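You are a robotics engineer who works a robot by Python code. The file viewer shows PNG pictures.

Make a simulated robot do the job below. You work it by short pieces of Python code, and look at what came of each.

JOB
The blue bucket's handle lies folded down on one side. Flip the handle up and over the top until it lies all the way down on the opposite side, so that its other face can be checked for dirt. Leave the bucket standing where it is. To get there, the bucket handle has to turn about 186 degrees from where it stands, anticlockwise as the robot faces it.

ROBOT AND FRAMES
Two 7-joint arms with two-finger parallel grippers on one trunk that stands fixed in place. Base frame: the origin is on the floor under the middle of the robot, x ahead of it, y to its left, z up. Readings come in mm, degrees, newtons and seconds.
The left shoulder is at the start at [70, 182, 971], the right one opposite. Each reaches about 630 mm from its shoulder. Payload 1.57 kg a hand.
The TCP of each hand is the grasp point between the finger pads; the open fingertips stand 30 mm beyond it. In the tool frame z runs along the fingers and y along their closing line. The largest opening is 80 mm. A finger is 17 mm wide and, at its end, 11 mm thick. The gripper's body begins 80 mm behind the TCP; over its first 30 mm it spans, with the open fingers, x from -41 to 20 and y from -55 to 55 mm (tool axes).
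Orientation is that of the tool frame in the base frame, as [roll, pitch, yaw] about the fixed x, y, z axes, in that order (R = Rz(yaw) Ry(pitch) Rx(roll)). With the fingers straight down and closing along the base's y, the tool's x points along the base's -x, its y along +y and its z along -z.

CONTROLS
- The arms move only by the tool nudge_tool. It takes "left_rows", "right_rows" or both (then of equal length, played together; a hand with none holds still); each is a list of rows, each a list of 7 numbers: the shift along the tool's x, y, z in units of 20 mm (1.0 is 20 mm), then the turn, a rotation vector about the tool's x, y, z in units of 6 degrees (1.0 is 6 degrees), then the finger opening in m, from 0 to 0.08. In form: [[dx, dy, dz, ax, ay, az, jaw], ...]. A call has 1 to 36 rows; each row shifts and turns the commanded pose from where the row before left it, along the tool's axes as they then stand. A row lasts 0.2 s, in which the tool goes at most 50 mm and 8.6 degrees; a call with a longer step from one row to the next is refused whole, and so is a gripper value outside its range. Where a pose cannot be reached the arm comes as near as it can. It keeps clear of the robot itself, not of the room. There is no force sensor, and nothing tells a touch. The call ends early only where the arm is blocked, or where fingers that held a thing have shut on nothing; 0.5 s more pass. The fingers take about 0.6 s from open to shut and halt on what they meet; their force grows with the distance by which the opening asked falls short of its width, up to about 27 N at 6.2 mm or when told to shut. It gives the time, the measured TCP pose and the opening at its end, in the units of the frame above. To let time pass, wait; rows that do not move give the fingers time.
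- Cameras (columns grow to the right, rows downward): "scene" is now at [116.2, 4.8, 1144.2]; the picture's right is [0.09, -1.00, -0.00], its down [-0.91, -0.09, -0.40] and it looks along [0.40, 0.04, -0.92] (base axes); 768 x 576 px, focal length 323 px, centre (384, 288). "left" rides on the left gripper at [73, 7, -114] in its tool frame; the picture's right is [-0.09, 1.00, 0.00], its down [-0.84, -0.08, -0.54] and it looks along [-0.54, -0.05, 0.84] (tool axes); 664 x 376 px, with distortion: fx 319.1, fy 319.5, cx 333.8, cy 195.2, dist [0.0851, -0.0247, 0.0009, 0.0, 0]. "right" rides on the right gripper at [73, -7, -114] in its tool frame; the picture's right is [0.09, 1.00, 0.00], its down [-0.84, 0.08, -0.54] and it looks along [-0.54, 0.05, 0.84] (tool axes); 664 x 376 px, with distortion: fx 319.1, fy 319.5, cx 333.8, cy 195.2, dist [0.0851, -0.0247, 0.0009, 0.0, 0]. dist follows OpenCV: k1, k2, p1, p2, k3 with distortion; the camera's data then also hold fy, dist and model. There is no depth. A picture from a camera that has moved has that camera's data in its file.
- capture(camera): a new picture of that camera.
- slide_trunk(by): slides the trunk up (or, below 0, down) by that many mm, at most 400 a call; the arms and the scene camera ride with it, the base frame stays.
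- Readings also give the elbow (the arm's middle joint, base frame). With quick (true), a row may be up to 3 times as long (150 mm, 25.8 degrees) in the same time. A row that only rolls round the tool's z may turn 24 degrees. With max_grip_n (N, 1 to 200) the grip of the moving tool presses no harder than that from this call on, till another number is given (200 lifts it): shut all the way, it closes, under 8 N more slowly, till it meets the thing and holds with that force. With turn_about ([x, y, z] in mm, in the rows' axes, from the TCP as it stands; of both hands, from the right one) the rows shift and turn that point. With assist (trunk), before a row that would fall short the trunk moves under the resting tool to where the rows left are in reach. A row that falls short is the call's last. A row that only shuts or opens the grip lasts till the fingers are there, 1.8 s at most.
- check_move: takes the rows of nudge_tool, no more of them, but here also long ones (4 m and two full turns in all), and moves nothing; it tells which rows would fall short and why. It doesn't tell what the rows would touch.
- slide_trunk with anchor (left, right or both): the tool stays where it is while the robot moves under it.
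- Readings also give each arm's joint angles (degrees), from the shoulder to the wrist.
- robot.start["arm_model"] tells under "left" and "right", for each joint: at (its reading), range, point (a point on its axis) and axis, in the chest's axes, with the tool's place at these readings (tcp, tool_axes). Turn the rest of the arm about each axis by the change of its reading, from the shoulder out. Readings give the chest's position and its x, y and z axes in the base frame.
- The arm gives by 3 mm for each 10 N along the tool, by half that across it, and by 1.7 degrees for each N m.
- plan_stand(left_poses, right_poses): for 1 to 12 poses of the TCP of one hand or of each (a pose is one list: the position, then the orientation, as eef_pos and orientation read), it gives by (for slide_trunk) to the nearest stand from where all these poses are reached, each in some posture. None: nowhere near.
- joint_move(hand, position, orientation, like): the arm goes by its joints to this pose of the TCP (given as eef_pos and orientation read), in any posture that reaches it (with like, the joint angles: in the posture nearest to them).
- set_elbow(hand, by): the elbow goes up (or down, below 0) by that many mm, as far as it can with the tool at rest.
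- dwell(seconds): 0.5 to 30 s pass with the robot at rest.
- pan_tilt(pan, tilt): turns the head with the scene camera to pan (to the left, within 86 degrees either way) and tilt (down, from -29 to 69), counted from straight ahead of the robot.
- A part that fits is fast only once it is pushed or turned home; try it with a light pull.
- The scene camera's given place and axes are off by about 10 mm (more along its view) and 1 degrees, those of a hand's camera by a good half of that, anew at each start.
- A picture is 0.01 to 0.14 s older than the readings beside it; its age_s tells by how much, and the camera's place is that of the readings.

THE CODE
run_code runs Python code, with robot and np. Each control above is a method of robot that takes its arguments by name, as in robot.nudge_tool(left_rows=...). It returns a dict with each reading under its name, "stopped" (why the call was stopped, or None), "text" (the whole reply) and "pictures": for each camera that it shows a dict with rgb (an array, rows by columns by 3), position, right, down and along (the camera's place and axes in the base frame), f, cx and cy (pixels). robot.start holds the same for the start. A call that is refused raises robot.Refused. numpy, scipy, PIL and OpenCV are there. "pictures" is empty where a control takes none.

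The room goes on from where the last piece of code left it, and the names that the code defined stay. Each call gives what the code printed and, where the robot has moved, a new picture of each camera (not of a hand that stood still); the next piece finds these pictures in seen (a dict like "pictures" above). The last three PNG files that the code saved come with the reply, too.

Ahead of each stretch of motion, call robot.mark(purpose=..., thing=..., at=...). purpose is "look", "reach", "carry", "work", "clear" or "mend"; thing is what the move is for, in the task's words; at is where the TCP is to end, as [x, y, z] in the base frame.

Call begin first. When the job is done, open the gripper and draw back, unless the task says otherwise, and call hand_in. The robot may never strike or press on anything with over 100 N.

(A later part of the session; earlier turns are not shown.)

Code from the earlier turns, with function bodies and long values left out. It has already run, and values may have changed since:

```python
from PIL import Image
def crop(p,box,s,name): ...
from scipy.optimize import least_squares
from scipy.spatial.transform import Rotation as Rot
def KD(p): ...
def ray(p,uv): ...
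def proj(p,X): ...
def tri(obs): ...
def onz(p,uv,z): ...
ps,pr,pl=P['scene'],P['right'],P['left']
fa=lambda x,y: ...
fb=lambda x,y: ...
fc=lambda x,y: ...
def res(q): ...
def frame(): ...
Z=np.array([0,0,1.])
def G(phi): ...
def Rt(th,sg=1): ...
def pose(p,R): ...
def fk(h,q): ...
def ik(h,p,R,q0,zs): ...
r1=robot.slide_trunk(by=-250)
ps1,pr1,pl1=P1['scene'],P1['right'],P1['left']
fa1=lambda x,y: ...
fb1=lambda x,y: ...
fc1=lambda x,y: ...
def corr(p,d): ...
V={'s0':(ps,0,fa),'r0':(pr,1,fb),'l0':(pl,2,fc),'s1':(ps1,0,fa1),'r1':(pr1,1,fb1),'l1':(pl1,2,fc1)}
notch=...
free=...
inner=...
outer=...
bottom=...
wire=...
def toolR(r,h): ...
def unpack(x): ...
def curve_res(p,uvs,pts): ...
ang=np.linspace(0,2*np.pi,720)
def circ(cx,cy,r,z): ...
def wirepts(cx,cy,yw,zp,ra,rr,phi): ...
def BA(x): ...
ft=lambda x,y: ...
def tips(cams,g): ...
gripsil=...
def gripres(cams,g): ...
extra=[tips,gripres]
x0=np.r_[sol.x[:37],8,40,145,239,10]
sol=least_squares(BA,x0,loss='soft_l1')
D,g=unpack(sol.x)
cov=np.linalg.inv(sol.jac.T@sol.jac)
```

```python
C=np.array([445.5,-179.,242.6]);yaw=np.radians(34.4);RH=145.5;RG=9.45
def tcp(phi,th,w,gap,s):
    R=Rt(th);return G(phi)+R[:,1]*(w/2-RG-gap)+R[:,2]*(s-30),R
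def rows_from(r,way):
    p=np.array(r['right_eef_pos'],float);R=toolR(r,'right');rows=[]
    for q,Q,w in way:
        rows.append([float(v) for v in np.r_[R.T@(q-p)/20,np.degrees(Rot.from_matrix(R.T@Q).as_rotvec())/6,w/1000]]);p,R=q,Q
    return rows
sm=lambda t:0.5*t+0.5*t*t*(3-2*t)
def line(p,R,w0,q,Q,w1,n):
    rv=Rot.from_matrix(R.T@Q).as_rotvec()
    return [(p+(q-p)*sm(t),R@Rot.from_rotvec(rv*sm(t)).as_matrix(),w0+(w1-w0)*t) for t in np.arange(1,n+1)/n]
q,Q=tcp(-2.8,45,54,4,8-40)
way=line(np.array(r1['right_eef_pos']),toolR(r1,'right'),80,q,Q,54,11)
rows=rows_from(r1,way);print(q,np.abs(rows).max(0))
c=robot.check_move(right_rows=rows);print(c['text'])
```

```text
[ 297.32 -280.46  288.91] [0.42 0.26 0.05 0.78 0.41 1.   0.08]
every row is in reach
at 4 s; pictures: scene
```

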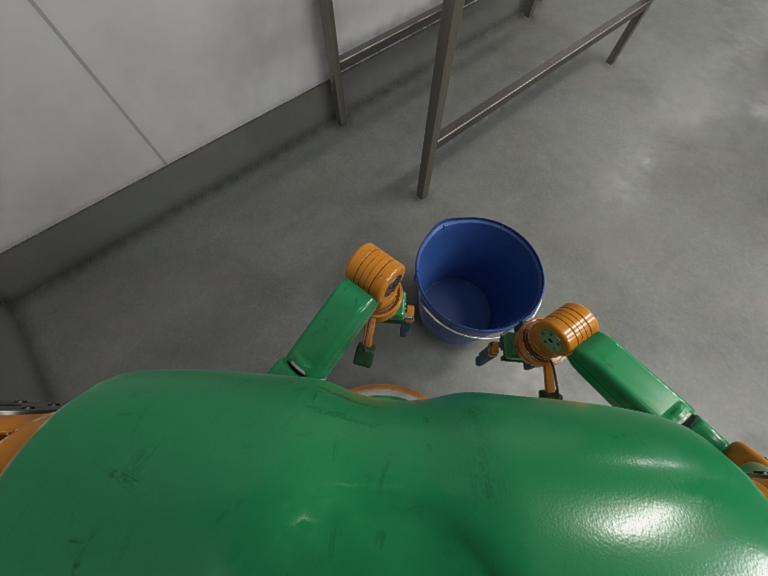

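```python
robot.mark(purpose="reach",thing="bucket handle",at=[float(v) for v in q])
r2=robot.nudge_tool(right_rows=rows);print(r2['text'])
if not r2['stopped'] and np.linalg.norm(np.array(r2['right_eef_pos'])-q)<6:
    r3=robot.slide_trunk(by=float(570-r2['chest position'][2]),anchor="right");print(r3['text'])
```

```text
time_s: 6.5
left_eef_pos: [276.9, 25.5, 345.6]
left_orientation: [180.0, 0.0, 180.0]
left_width: 79.9
left_joint angles: [6.7, -8.5, -34.2, 99.2, -3.5, -109.5, 33.8]
left_elbow: [110.0, 135.9, 511.0]
right_eef_pos: [296.9, -279.0, 289.9]
right_orientation: [135.1, 0.1, 124.4]
right_width: 53.1
right_joint angles: [-25.9, 39.3, 2.0, 79.9, 99.9, -35.9, 5.4]
right_elbow: [14.2, -322.3, 556.8]
right joints allow a turn about the tool's z of: [200.0, -180.0]
trunk travel left (down, up): [-358.0, 582.0]
chest position: [0.7, -0.7, 720.2]
chest axes: [[1.0, 0.0, -0.001], [0.0, 1.0, 0.0015], [0.001, -0.0015, 1.0]]
head pan, tilt: [5.4, 66.4]
time_s: 9.2
left_eef_pos: [276.6, 25.7, 195.7]
left_orientation: [180.0, 0.0, 180.0]
left_width: 79.9
left_joint angles: [6.8, -8.5, -34.2, 99.3, -3.4, -109.7, 33.9]
left_elbow: [112.7, 140.6, 356.9]
right_eef_pos: [297.1, -278.8, 290.2]
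right_orientation: [135.1, 0.1, 124.5]
right_width: 53.1
right_joint angles: [-61.3, 56.0, 36.9, 121.1, 91.6, -37.2, 45.7]
right_elbow: [-18.1, -370.5, 500.1]
trunk travel left (down, up): [-208.0, 732.0]
chest position: [1.1, -1.0, 569.3]
chest axes: [[1.0, 0.0, -0.001], [0.0, 1.0, 0.0017], [0.001, -0.0017, 1.0]]
head pan, tilt: [5.4, 66.4]
at 9 s; pictures: scene, right, left
```

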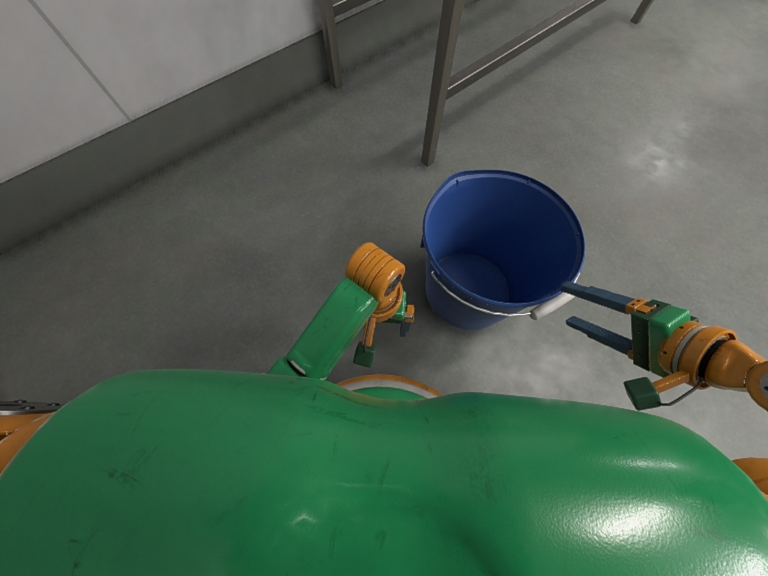

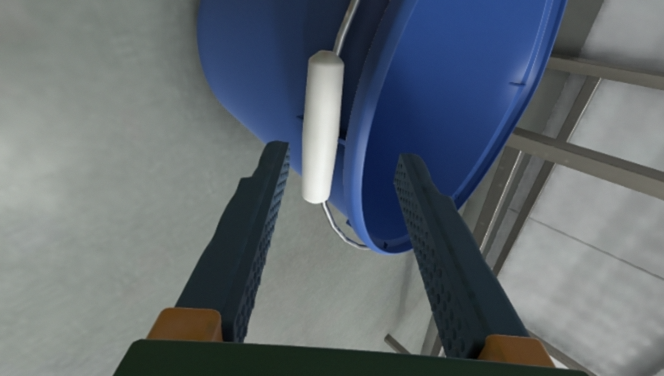

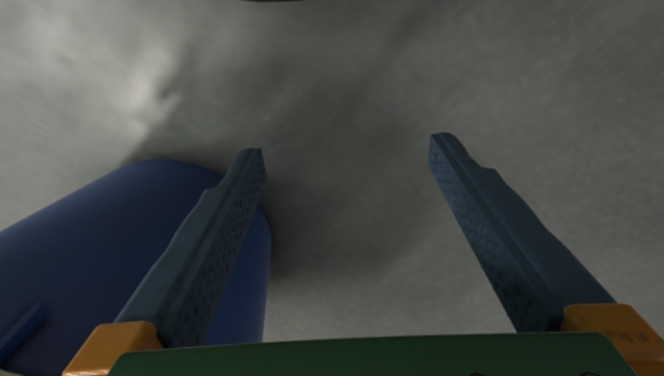

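```python
from PIL import ImageDraw
P3=dict(seen);ps3,pr3,pl3=P3['scene'],P3['right'],P3['left']
def over(p,d,box,s,name,sets):
    im=Image.fromarray(p['rgb']).crop(box); im=im.resize((im.width*s,im.height*s),Image.BICUBIC);dr=ImageDraw.Draw(im)
    for pts,col in sets:
        for u in proj(corr(p,d),pts):
            x,y=(u[0]-box[0]+.5)*s,(u[1]-box[1]+.5)*s
            if abs(x)<5000 and abs(y)<5000: dr.ellipse((x-1.5,y-1.5,x+1.5,y+1.5),fill=col)
    im.save(name)
def tippts(r):
    R=toolR(r,'right');h=r['right_width']/2+.35
    return np.array([[7.9,-h,30],[-7.9,-h,30],[7.9,h,30],[-7.9,h,30]])@R.T+r['right_eef_pos']
def sets(r,phi): return [(circ(C[0],C[1],g[5],g[6])[::12],'yellow'),(wirepts(C[0],C[1],yaw,C[2],RH,RH,phi)[::10],'red'),(tippts(r),'lime')]
over(ps3,D[0],(410,160,630,350),5,'a.png',sets(r3,-2.8))
over(pr3,D[1],(250,0,570,270),4,'b.png',sets(r3,-2.8))
```

```text
at 9 s; pictures: a.png, b.png
```

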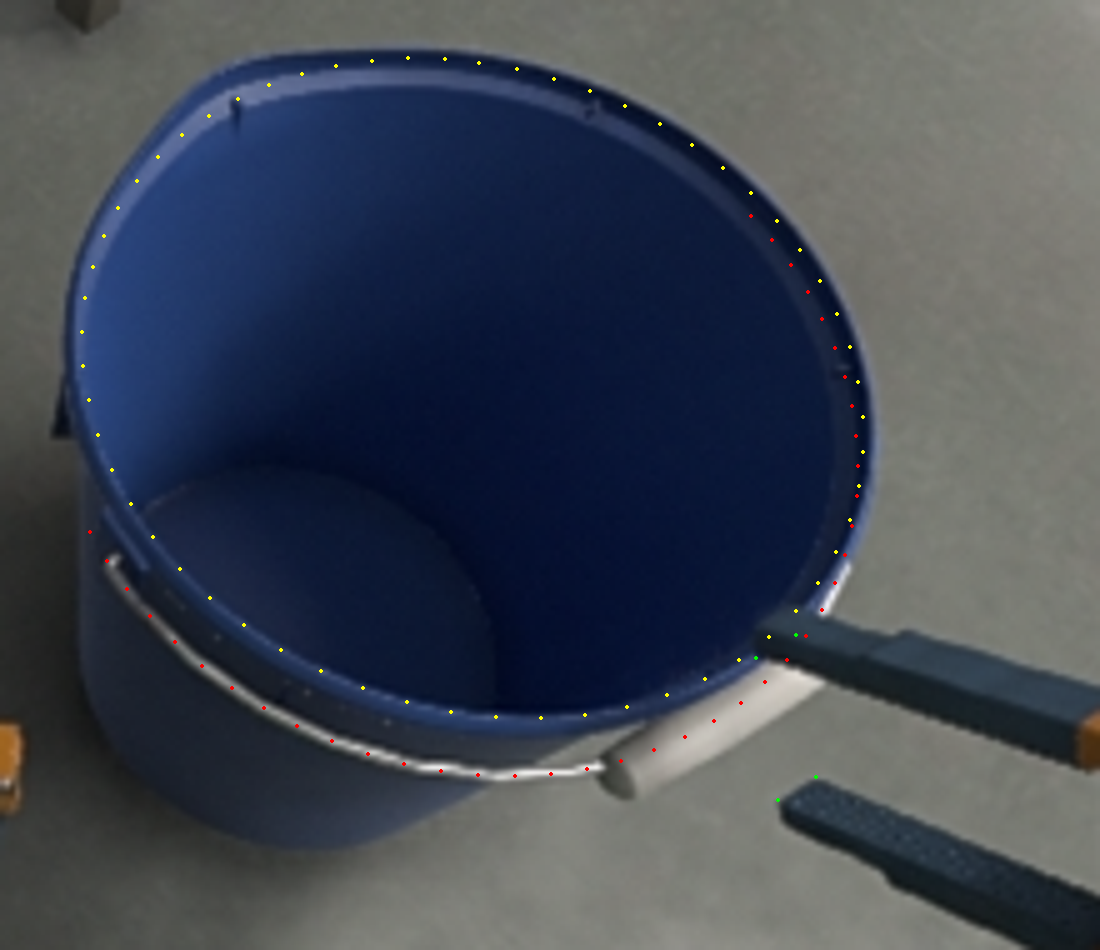

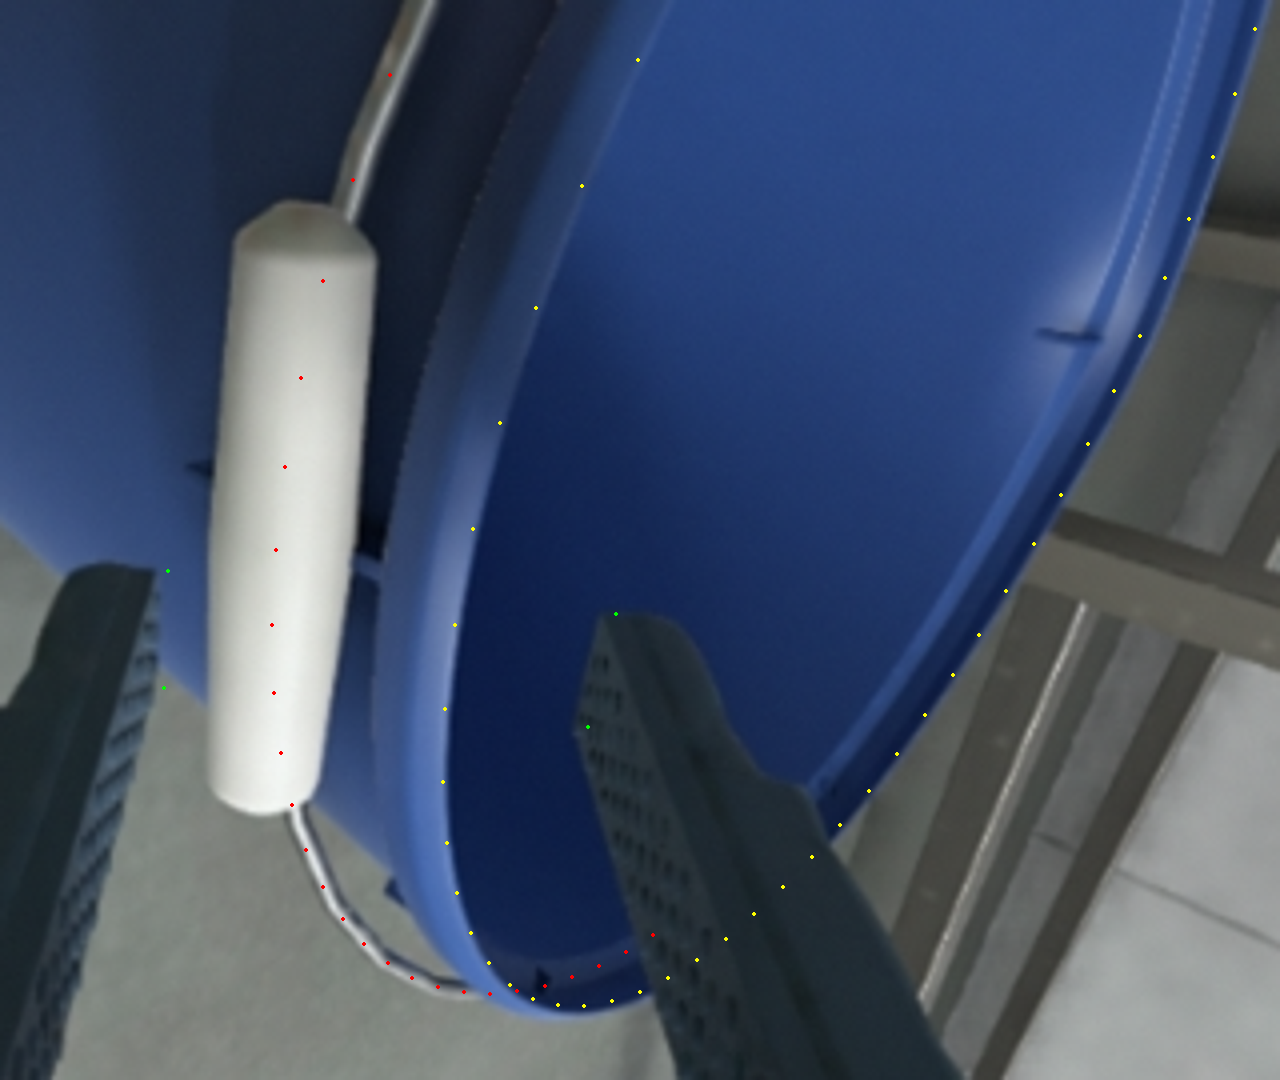

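```python
fa3=lambda x,y:(410+(x+.5)/5-.5,160+(y+.5)/5-.5)
fb3=lambda x,y:(250+(x+.5)/4-.5,0+(y+.5)/4-.5)
V['s3']=(ps3,0,fa3);V['r3']=(pr3,1,fb3)
notch[0].update({'s3':(237,112),'r3':(1085,337)});notch[-1].update({'s3':(592,110),'r3':(822,787)});notch[-2].update({'s3':(843,369),'r3':(543,982)})
inner['r3']=[(668,5),(585,186),(503,423),(458,625),(447,782),(474,930)]
outer['r3']=[(570,1019),(630,1006)];outer['s3']=[(600,82),(720,152),(820,272),(876,440),(66,330)]
wire['r3']=[(418,10),(353,175),(298,820),(330,898),(395,963),(450,988)];wire['s3']=[(130,588),(205,665),(300,725),(405,762),(500,776),(585,770),(840,582)]
bottom['s3']=[(310,852),(200,820),(120,750)]
gripsil['r3']=[(230,290),(218,430),(209,560),(208,750),(374,290),(364,430),(354,560),(325,750)];gripsil['s3']=[(680,779),(760,733)]
sol=least_squares(BA,sol.x,loss='soft_l1');D,g=unpack(sol.x)
print(D);print({k:float(v) for k,v in zip('cx cy yw rn zn ri zi ro zo rb zp ra rr'.split(),g.round(1))},g[13:]);print(np.sqrt((sol.fun**2).mean()));print(sol.fun[-44:])
cov=np.linalg.inv(sol.jac.T@sol.jac);print(np.sqrt(np.diag(cov)))
c3=corr(pr3,D[1]);cs=corr(ps3,D[0]);R=toolR(r3,'right');T=np.array(r3['right_eef_pos'])
for a_,b_ in(((156,569),(780,803)),((153,686),(819,780))):
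    X,e=tri([(c3,fb3(*a_)),(cs,fa3(*b_))]);print(R.T@(X-T),e)
f,a=frame()
for z in (255,260):print('spout',(onz(cs,fa3(218,69),z)-C)@np.array([f,a,Z]).T)
```

```text
[[ 1.06  1.98  5.71 -0.24  0.55  0.73]
 [-4.58 -2.34 -0.02 -0.46 -0.04 -0.7 ]
 [-4.82  4.64  3.57  0.59 -0.37 -0.26]]
{'cx': 444.4, 'cy': -179.2, 'yw': 34.5, 'rn': 135.1, 'zn': 251.7, 'ri': 133.9, 'zi': 262.5, 'ro': 138.8, 'zo': 260.9, 'rb': 103.3, 'zp': 243.8, 'ra': 145.0, 'rr': 145.4} [ 305.43 -222.61  237.97  298.46 -187.25  238.77    7.95   40.78  145.3   237.85    9.49]
1.1187203888885078
[-0.07 -0.43 -0.57 -0.43 -0.3  -0.4  -0.04  0.37  0.47  0.16  0.64  0.01 -0.19 -0.11 -0.3  -0.85  1.55 -0.82  0.62 -1.07 -1.33 -0.75 -0.75 -0.77
 -0.03 -0.6   0.14  0.55 -0.51 -2.01  0.03  1.69  0.89 -0.74  1.55  2.81 -1.74 -1.99  0.69  3.17 -0.29  0.02  1.02  0.15]
[2.57 1.88 1.69 0.13 0.19 0.32 0.4  0.33 0.93 0.09 0.08 0.14 0.5  0.38 0.94 0.07 0.09 0.13 1.06 0.4  0.2  0.64 0.93 0.53 0.74 0.42 0.82 0.63 0.8
 0.48 0.55 0.94 0.71 0.92 0.93 0.73 1.32 0.27 0.31 0.61 0.85 0.14]
[  8.21 -28.48  29.74] [array([-0.22, -0.5 ]), array([ 0.16, -0.11])]
[ -7.37 -28.4   29.01] [array([-0.13, -0.37]), array([ 0.14, -0.08])]
spout [152.5  -2.1  12.4]
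spout [149.17   1.42  17.4 ]
at 9 s; pictures: none, as the robot has not moved
```

```python
C=np.array([444.4,-179.2,244.6]);yaw=np.radians(34.5);RH=145.4;RG=9.5
def tcp(phi,th,w,gap,s,sag=0.8):
    R=Rt(th);return G(phi)+R[:,1]*(w/2+sag-RG-gap)+R[:,2]*(s-30),R,w
q,Q,_=tcp(-2.7,45,54,3,11)
wayA=line(np.array(r3['right_eef_pos']),toolR(r3,'right'),54,q,Q,54,4)
wayB=[tcp(ph,45,w,0,s) for ph,w,s in((-1,54,9),(3,54,9),(8,54,8.5),(13,54,8),(18,52,8),(23,44,12),(29,36,17),(35,28,21))]
wayC=[tcp(ph,45+8*(ph-35)/124,19,0,21) for ph in np.linspace(35,159,15)[1:]]
rows=rows_from(r3,wayA+wayB+wayC)
print(robot.check_move(right_rows=rows)['text'])
f,a=frame();B=np.array([f,a,Z]).T
for p,R,w in wayA+wayB:
    print((p+R@[0,-w/2-.8,30]-C*[1,1,0])@B,(p+R@[0,w/2-.8,30]-C*[1,1,0])@B)
```

```text
every row is in reach
[-170.22    1.02  243.6 ] [-131.99    1.07  281.73]
[-161.31    0.64  235.23] [-123.09    0.67  273.38]
[-152.4     0.26  226.86] [-114.2     0.27  265.03]
[-146.3    -0.    221.13] [-108.12   -0.    259.32]
[-145.73   -0.    228.98] [-107.55    0.    267.16]
[-145.55   -0.    239.13] [-107.37   -0.    277.31]
[-144.69   -0.    252.11] [-106.51   -0.    290.29]
[-142.73   -0.    264.93] [-104.55   -0.    303.12]
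[-139.34   -0.    277.16] [-102.57   -0.    313.93]
[-132.07   -0.    286.21] [-100.96   -0.    317.32]
[-121.87    0.    296.35] [-96.41   0.   321.81]
[-110.97    0.    306.43] [-91.17   0.   326.23]
at 9 s; pictures: scene
```

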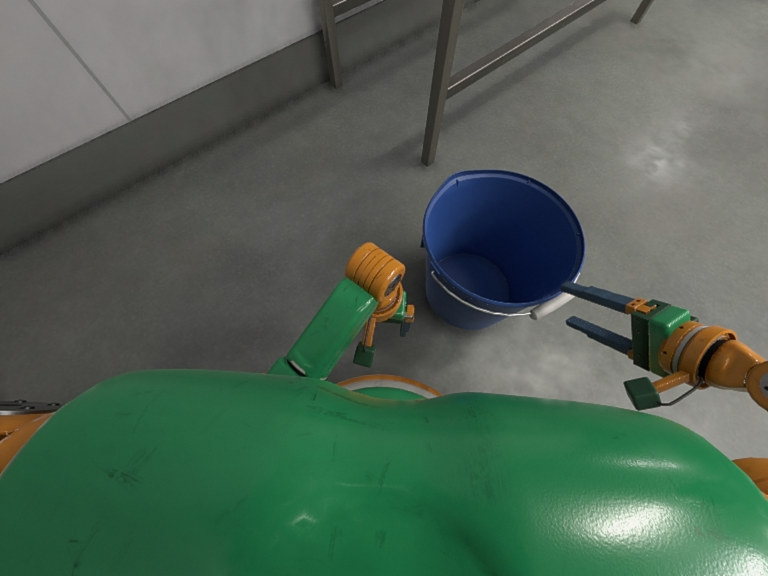

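```python
robot.mark(purpose="reach",thing="bucket handle",at=[float(v) for v in wayA[-1][0]])
r4=robot.nudge_tool(right_rows=rows_from(r3,wayA));print(r4['text'],wayA[-1][0])
def show(r,phi,pics=None):
    pics=pics or r['pictures']
    over(pics['scene'],D[0],(400,130,650,350),4,'a.png',sets(r,phi))
    over(pics['right'],D[1],(200,0,520,340),3,'b.png',sets(r,phi))
    print((tippts(r)-C*[1,1,0])@B)
show(r4,-2.7)
```

```text
time_s: 10.4
left_eef_pos: [276.7, 25.6, 195.6]
left_orientation: [180.0, 0.0, 180.0]
left_width: 79.9
left_joint angles: [6.8, -8.5, -34.2, 99.3, -3.4, -109.7, 33.9]
left_elbow: [112.7, 140.6, 356.9]
right_eef_pos: [323.7, -264.2, 262.2]
right_orientation: [135.1, 0.1, 124.5]
right_width: 53.1
right_joint angles: [-45.1, 60.2, 17.4, 115.1, 83.5, -32.4, 52.0]
right_elbow: [8.8, -375.0, 479.7]
right joints allow a turn about the tool's z of: [160.0, -230.0]
trunk travel left (down, up): [-208.0, 732.0]
chest position: [1.2, -0.9, 569.1]
chest axes: [[1.0, 0.0, -0.0012], [0.0, 1.0, 0.0017], [0.0012, -0.0017, 1.0]]
head pan, tilt: [5.4, 66.4] [ 322.55 -262.95  262.  ]
Traceback (most recent call last):
  File "code15", line 9, in <module>
    show(r4,-2.7)
    ~~~~^^^^^^^^^
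  File "code15", line 6, in show
    over(pics['scene'],D[0],(400,130,650,350),4,'a.png',sets(r,phi))
         ~~~~^^^^^^^^^
KeyError: 'scene'
at 10 s; pictures: scene, right
```

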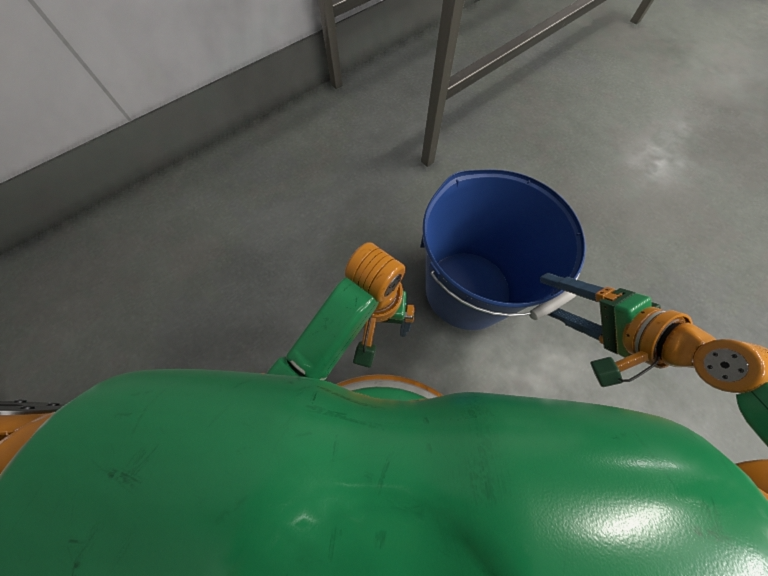

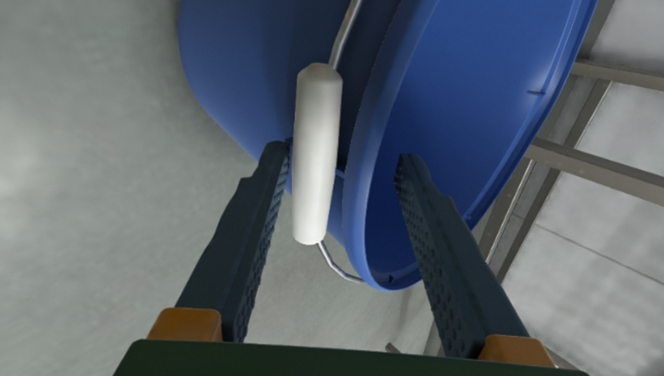

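```python
P4=dict(seen);show(r4,-2.7,P4)
```

```text
[[-145.49    6.14  221.95]
 [-145.49   -9.66  221.98]
 [-107.39    6.21  259.92]
 [-107.39   -9.59  259.95]]
at 10 s; pictures: a.png, b.png
```

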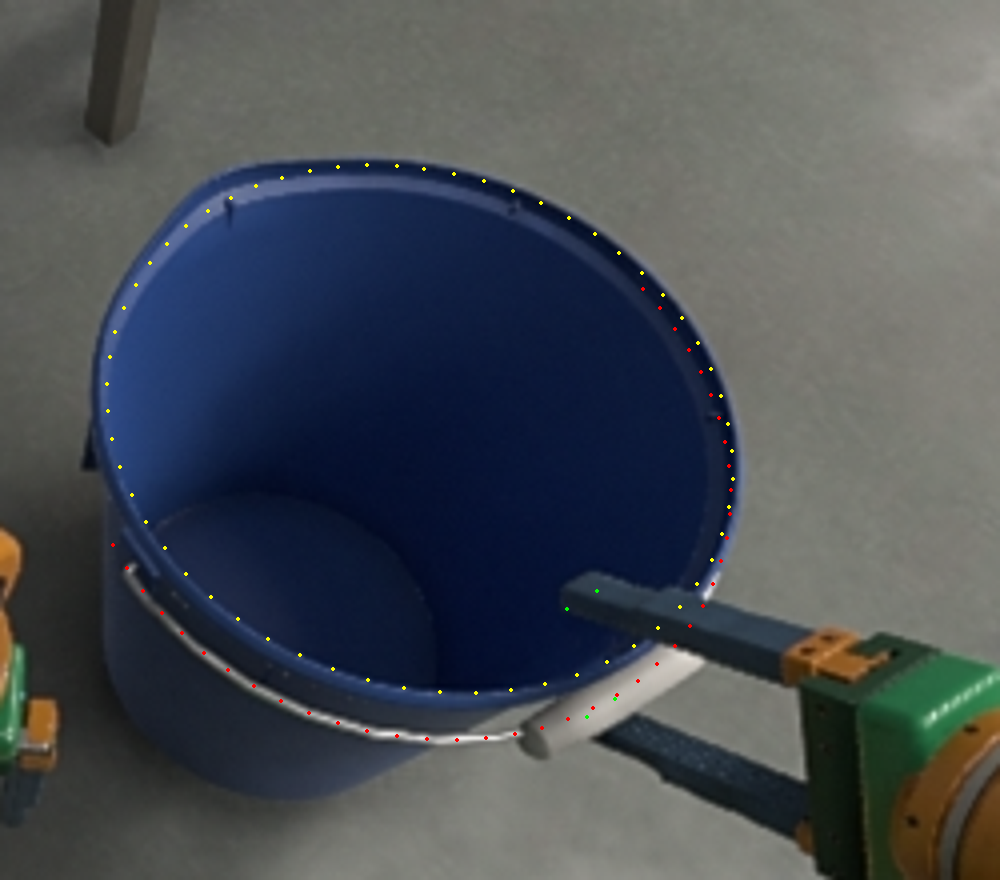

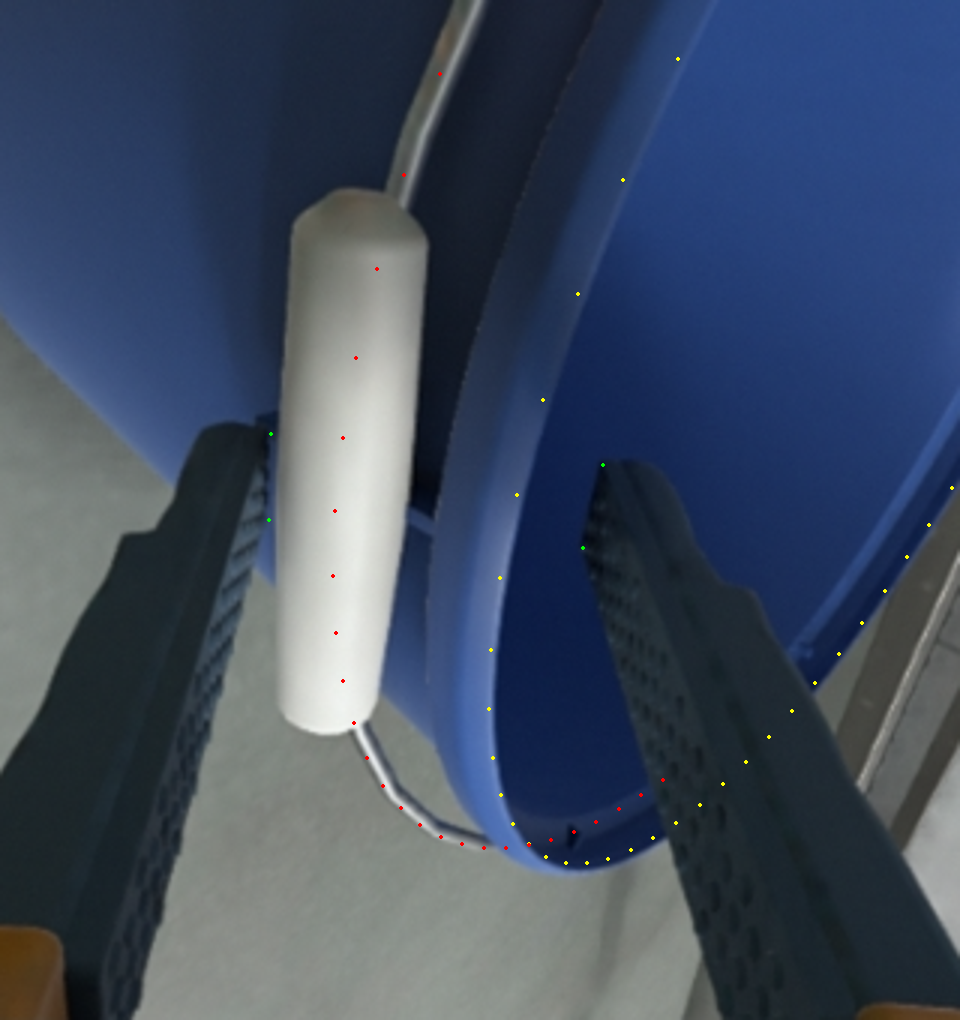

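```python
robot.mark(purpose="work",thing="bucket handle",at=[float(v) for v in wayB[-1][0]])
r5=robot.nudge_tool(right_rows=rows_from(r4,wayB));print(r5['text'],wayB[-1][0])
def snap(): return {k:robot.capture(camera=k)['pictures'][k] for k in('scene','right')}
P5=snap();show(r5,35,P5)
```

```text
time_s: 12.4
left_eef_pos: [276.7, 25.7, 195.4]
left_orientation: [180.0, 0.0, 180.0]
left_width: 79.9
left_joint angles: [6.7, -8.5, -34.2, 99.1, -3.4, -109.5, 33.9]
left_elbow: [112.0, 136.8, 360.2]
right_eef_pos: [343.1, -248.1, 336.9]
right_orientation: [135.1, 0.1, 124.3]
right_width: 28.1
right_joint angles: [-44.6, 64.3, 32.4, 127.1, 79.6, -46.0, 71.4]
right_elbow: [25.0, -384.2, 498.0]
right joints allow a turn about the tool's z of: [110.0, -240.0]
trunk travel left (down, up): [-208.0, 732.0]
chest position: [1.2, -0.9, 569.8]
chest axes: [[1.0, 0.0, -0.0012], [0.0, 1.0, 0.0016], [0.0012, -0.0016, 1.0]]
head pan, tilt: [5.4, 66.4] [ 344.09 -248.14  338.11]
[[-111.51    8.4   305.47]
 [-111.56   -7.4   305.5 ]
 [ -91.11    8.37  325.8 ]
 [ -91.16   -7.43  325.83]]
at 12 s; pictures: scene, right, a.png, b.png
```

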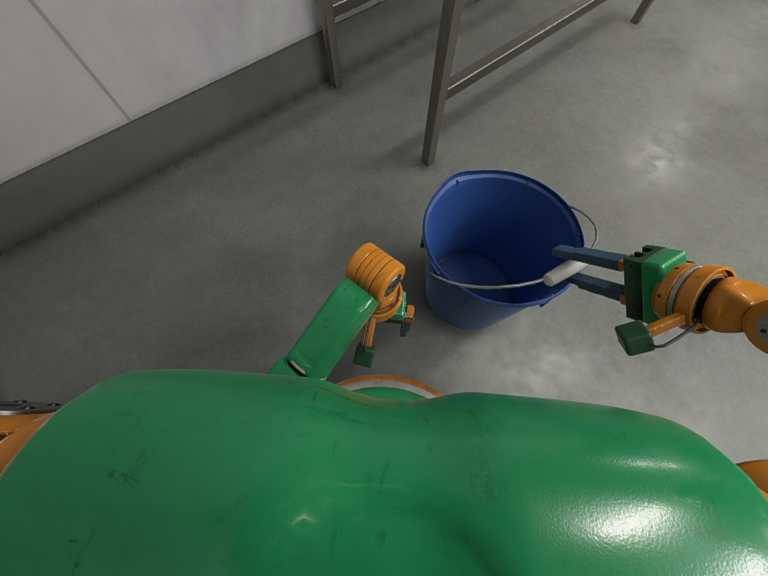

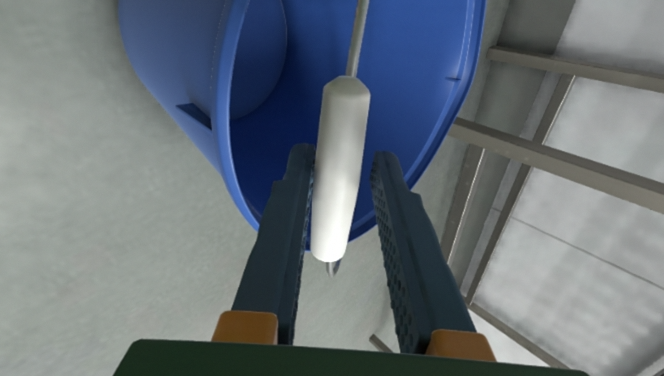

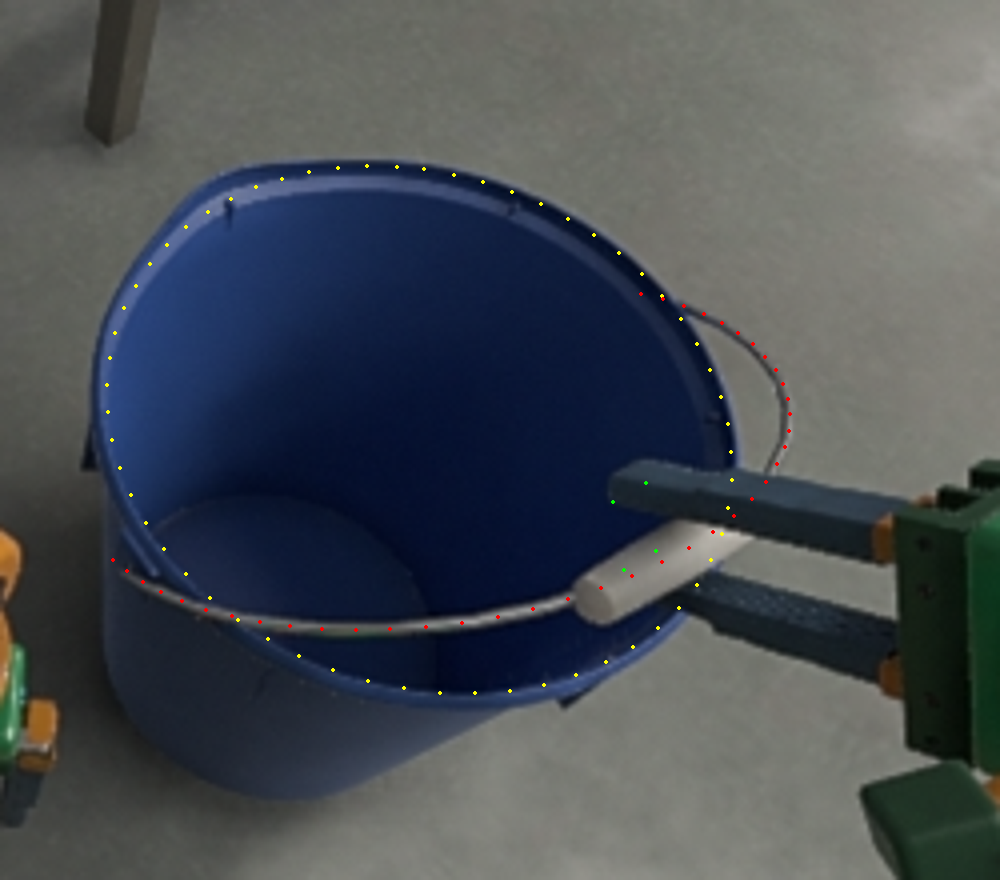

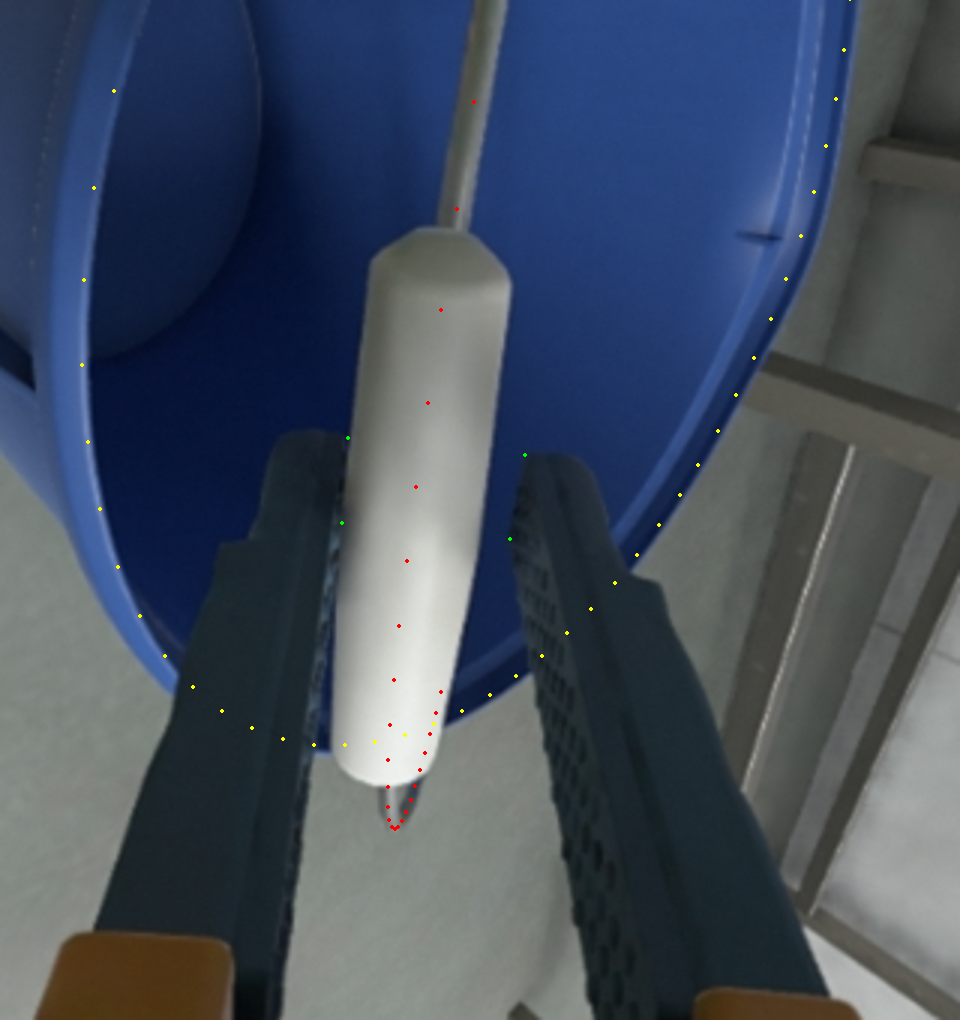

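```python
phs=np.r_[39,44,50,57,64,71,78,85,92,99,106,113,119,125,131,137,143,148,153,157]
wayC=[tcp(ph,45+5*(ph-35)/122,19,0,21,0.3)[:2]+(0,) for ph in phs]
robot.mark(purpose="work",thing="bucket handle",at=[float(v) for v in wayC[-1][0]])
r6=robot.nudge_tool(right_rows=rows_from(r5,wayC),max_grip_n=3);print(r6['text'],wayC[-1][0])
P6=snap();show(r6,157,P6)
```

```text
time_s: 17.3
left_eef_pos: [276.8, 25.7, 195.4]
left_orientation: [180.0, 0.0, 180.0]
left_width: 79.9
left_joint angles: [6.6, -8.5, -34.3, 99.1, -3.5, -109.4, 33.9]
left_elbow: [112.0, 136.8, 360.2]
right_eef_pos: [550.7, -104.5, 309.9]
right_orientation: [139.8, 0.0, 124.4]
right_width: 20.7
right_joint angles: [52.0, 20.3, -39.8, 63.2, 51.3, -59.7, 76.5]
right_elbow: [245.9, -245.0, 457.5]
right joints allow a turn about the tool's z of: [140.0, -260.0]
trunk travel left (down, up): [-208.0, 732.0]
chest position: [0.9, -0.6, 570.2]
chest axes: [[1.0, 0.0001, -0.0026], [-0.0001, 1.0, 0.0006], [0.0026, -0.0006, 1.0]]
head pan, tilt: [5.4, 66.4] [ 550.12 -106.54  308.5 ]
[[141.12   9.23 280.08]
 [141.09  -6.57 280.08]
 [157.47   9.21 293.89]
 [157.44  -6.59 293.89]]
at 17 s; pictures: scene, right, a.png, b.png
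```

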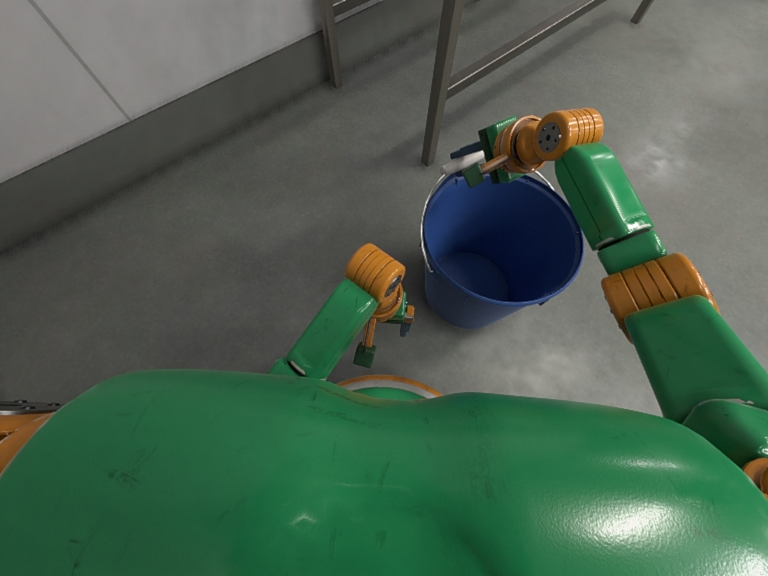

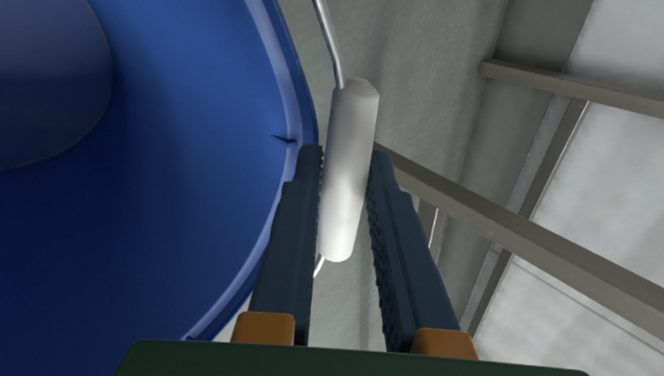

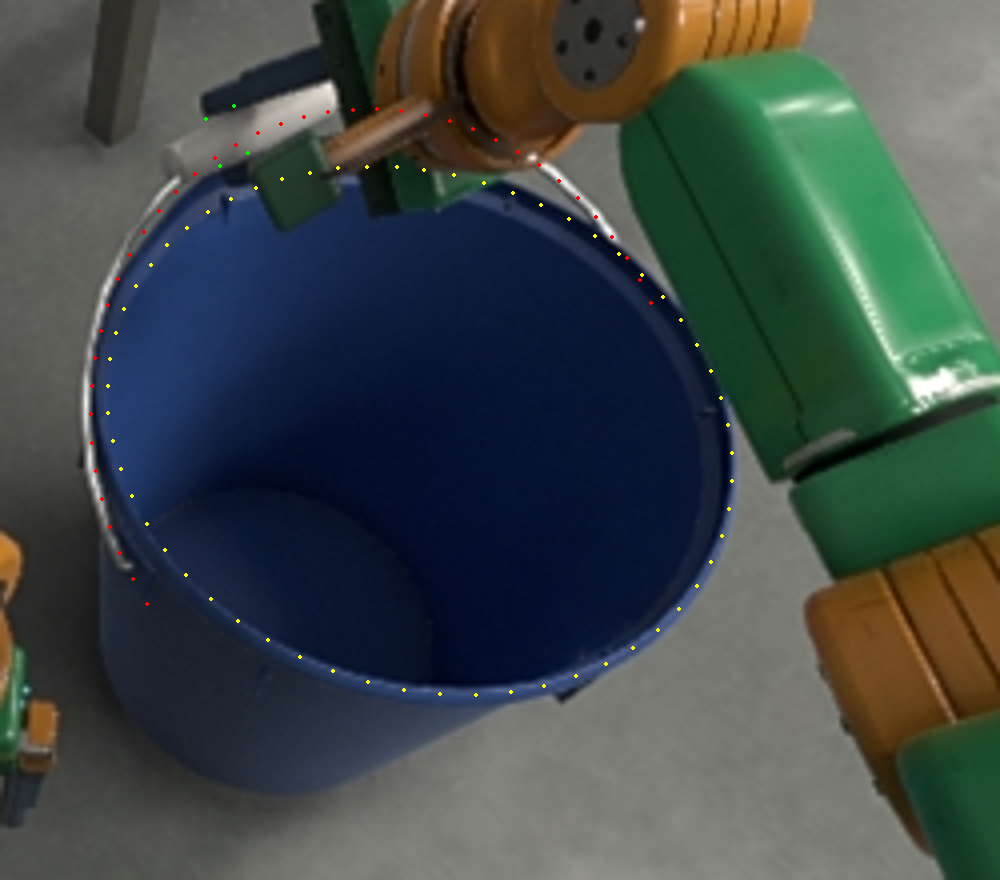

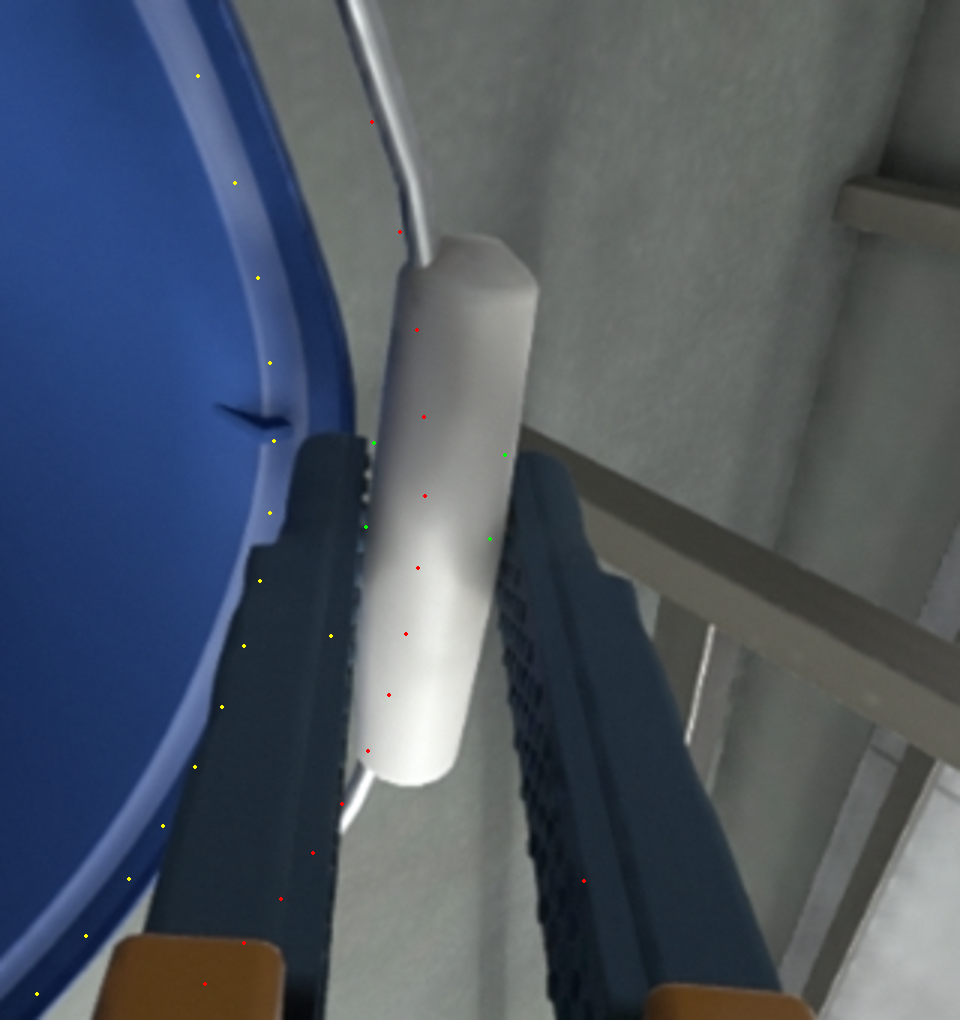

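```python
R=toolR(r6,'right');T=np.array(r6['right_eef_pos']);w0=r6['right_width']
wayD=[(T+R[:,1]*(w-w0)/2+f*dr+Z*dz,R,w) for dr,dz,w in((-0.5,-2.5,25),(-2,-4.5,29),(-4,-5,33),(-7,-5,37),(-12,-4,42))]
robot.mark(purpose="work",thing="bucket handle",at=[float(v) for v in wayD[-1][0]])
r7=robot.nudge_tool(right_rows=rows_from(r6,wayD));print(r7['text'],wayD[-1][0])
P7=snap();show(r7,183,P7)
```

```text
time_s: 19.0
left_eef_pos: [276.8, 25.7, 195.4]
left_orientation: [180.0, 0.0, 180.0]
left_width: 79.9
left_joint angles: [6.6, -8.5, -34.3, 99.1, -3.5, -109.4, 33.9]
left_elbow: [112.0, 136.8, 360.2]
right_eef_pos: [547.0, -108.4, 311.0]
right_orientation: [139.9, -0.3, 124.4]
right_width: 41.6
right_joint angles: [51.4, 21.5, -39.3, 65.2, 51.7, -60.7, 77.0]
right_elbow: [246.1, -250.4, 456.8]
right joints allow a turn about the tool's z of: [140.0, -260.0]
trunk travel left (down, up): [-208.0, 732.0]
chest position: [0.8, -0.7, 570.2]
chest axes: [[1.0, 0.0, -0.0025], [0.0, 1.0, 0.0008], [0.0025, -0.0008, 1.0]]
head pan, tilt: [5.4, 66.4] [ 547.52 -106.7   312.77]
[[127.82   8.32 274.47]
 [127.79  -7.48 274.39]
 [160.17   8.12 301.72]
 [160.14  -7.68 301.63]]
at 19 s; pictures: scene, right, a.png, b.png
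```

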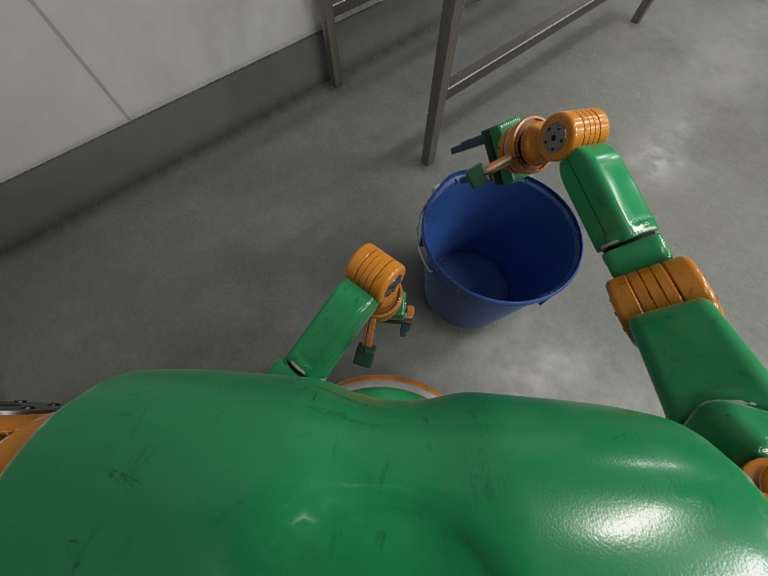

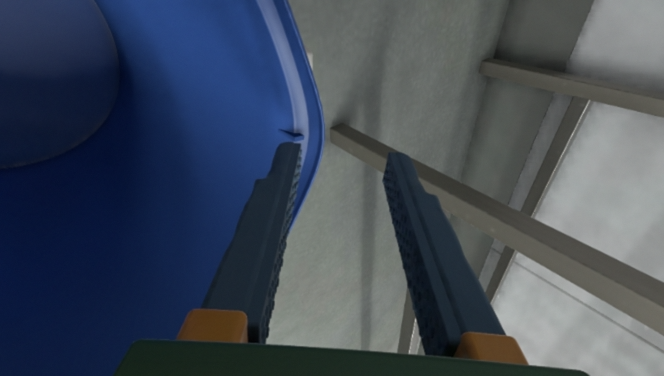

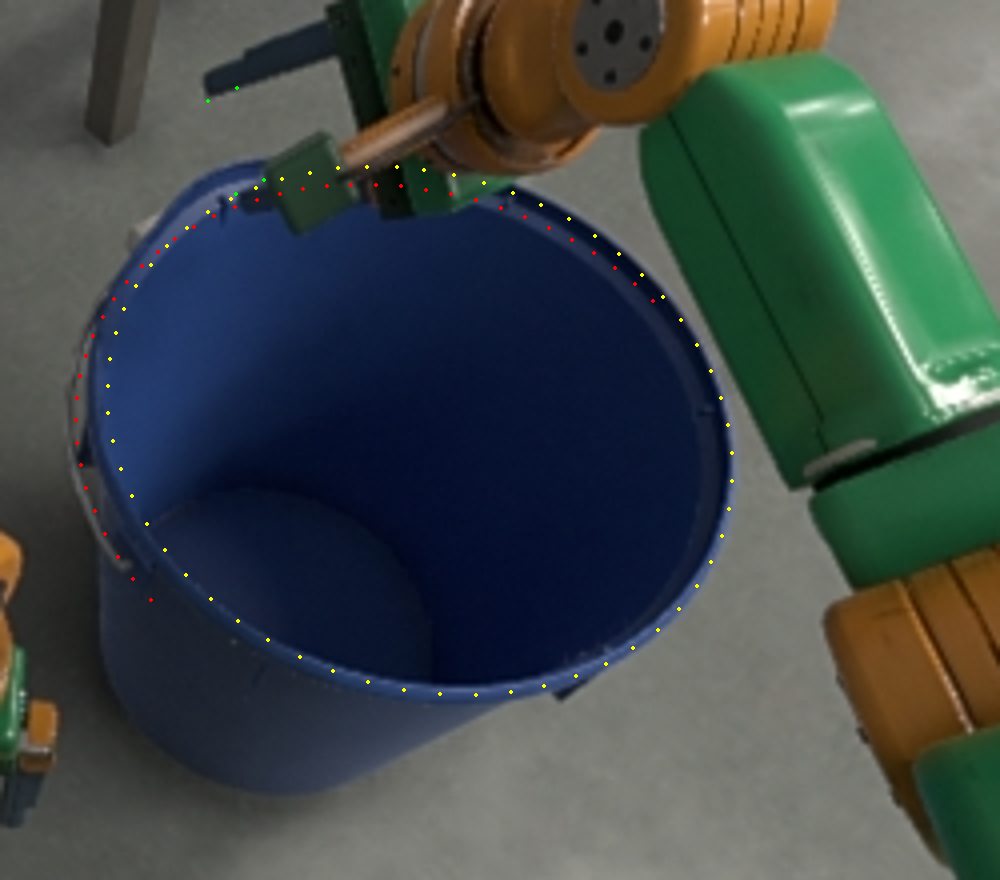

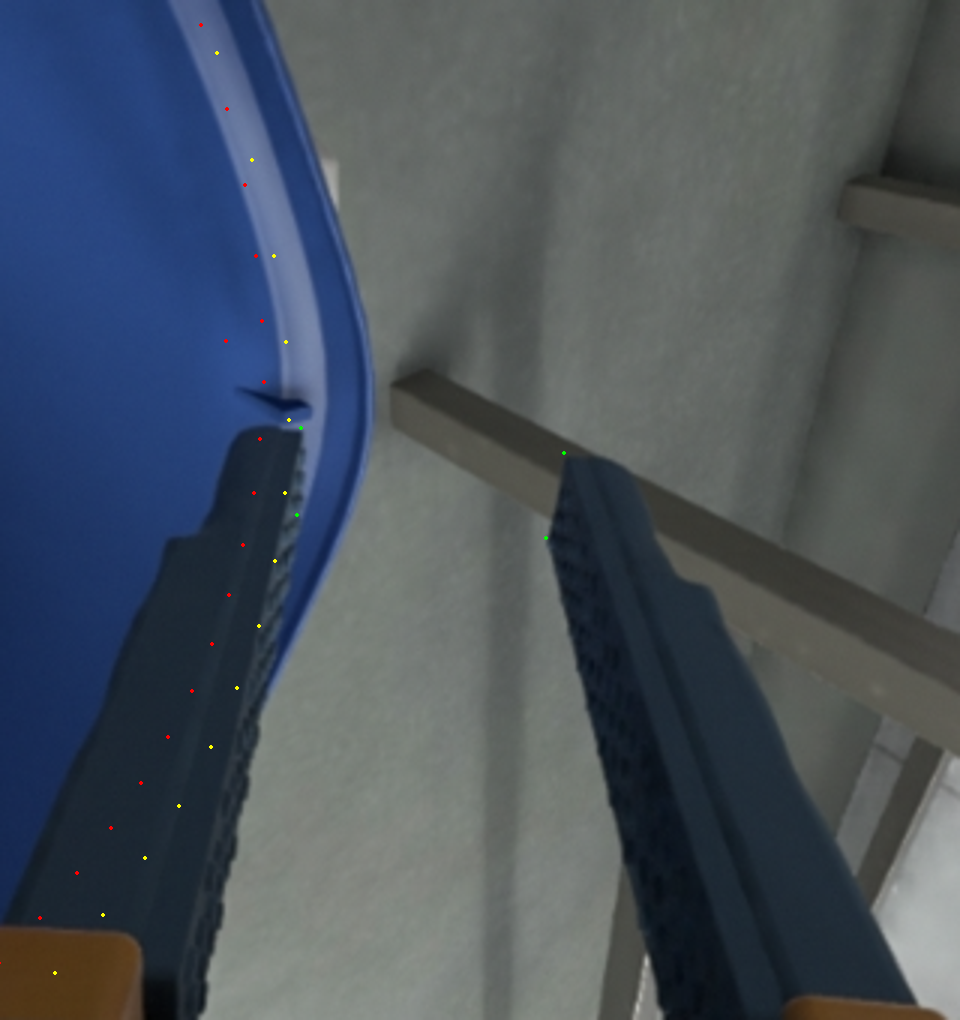

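```python
fa7=lambda x,y:(400+(x+.5)/4-.5,130+(y+.5)/4-.5)
fb7=lambda x,y:(200+(x+.5)/3-.5,(y+.5)/3-.5)
cs=corr(P7['scene'],D[0]);cr=corr(P7['right'],D[1]);cs4=corr(P4['scene'],D[0])
sh=[onz(cs,fa7(*u),252)-onz(cs4,fa7(*v),252) for u,v in(((222,207),(229,209)),((507,201),(514,208)),((705,411),(714,416)))]
print('shift',sh);C2=C+np.mean(sh,0)
X,e=tri([(cs,fa7(129,236)),(cr,fb7(338,162))]);print((X-C2*[1,1,0])@B,e)
for ph in(176,178,180,182,183,184,186):
    c=G(ph)+C2-C;out=[]
    for cam,uv in((cs,fa7(145,221)),(cr,fb7(339,185))):
        o,d=ray(cam,uv);n=np.cross(d,a);n/=np.linalg.norm(n);out.append(abs((c-o)@n))
    print(ph,np.array(out))
R=toolR(r7,'right');T=np.array(r7['right_eef_pos'])
wayE=line(T,R,42,T-f*130+Z*135,R,80,7)
print(wayE[-1][0],robot.check_move(right_rows=rows_from(r7,wayE))['text'])
```

```text
shift [array([1.79, 3.46, 0.  ]), array([4.99, 2.85, 0.  ]), array([3.27, 3.24, 0.  ])]
[155.91  37.96 233.59] [array([-0.14, -1.27]), array([-4.16, -1.59])]
176 [1.49 1.4 ]
178 [1.04 1.45]
180 [3.73 4.45]
182 [6.56 7.59]
183 [8.04 9.22]
184 [ 9.54 10.87]
186 [12.66 14.28]
[ 439.86 -182.03  446.  ] every row is in reach
at 19 s; pictures: scene
```

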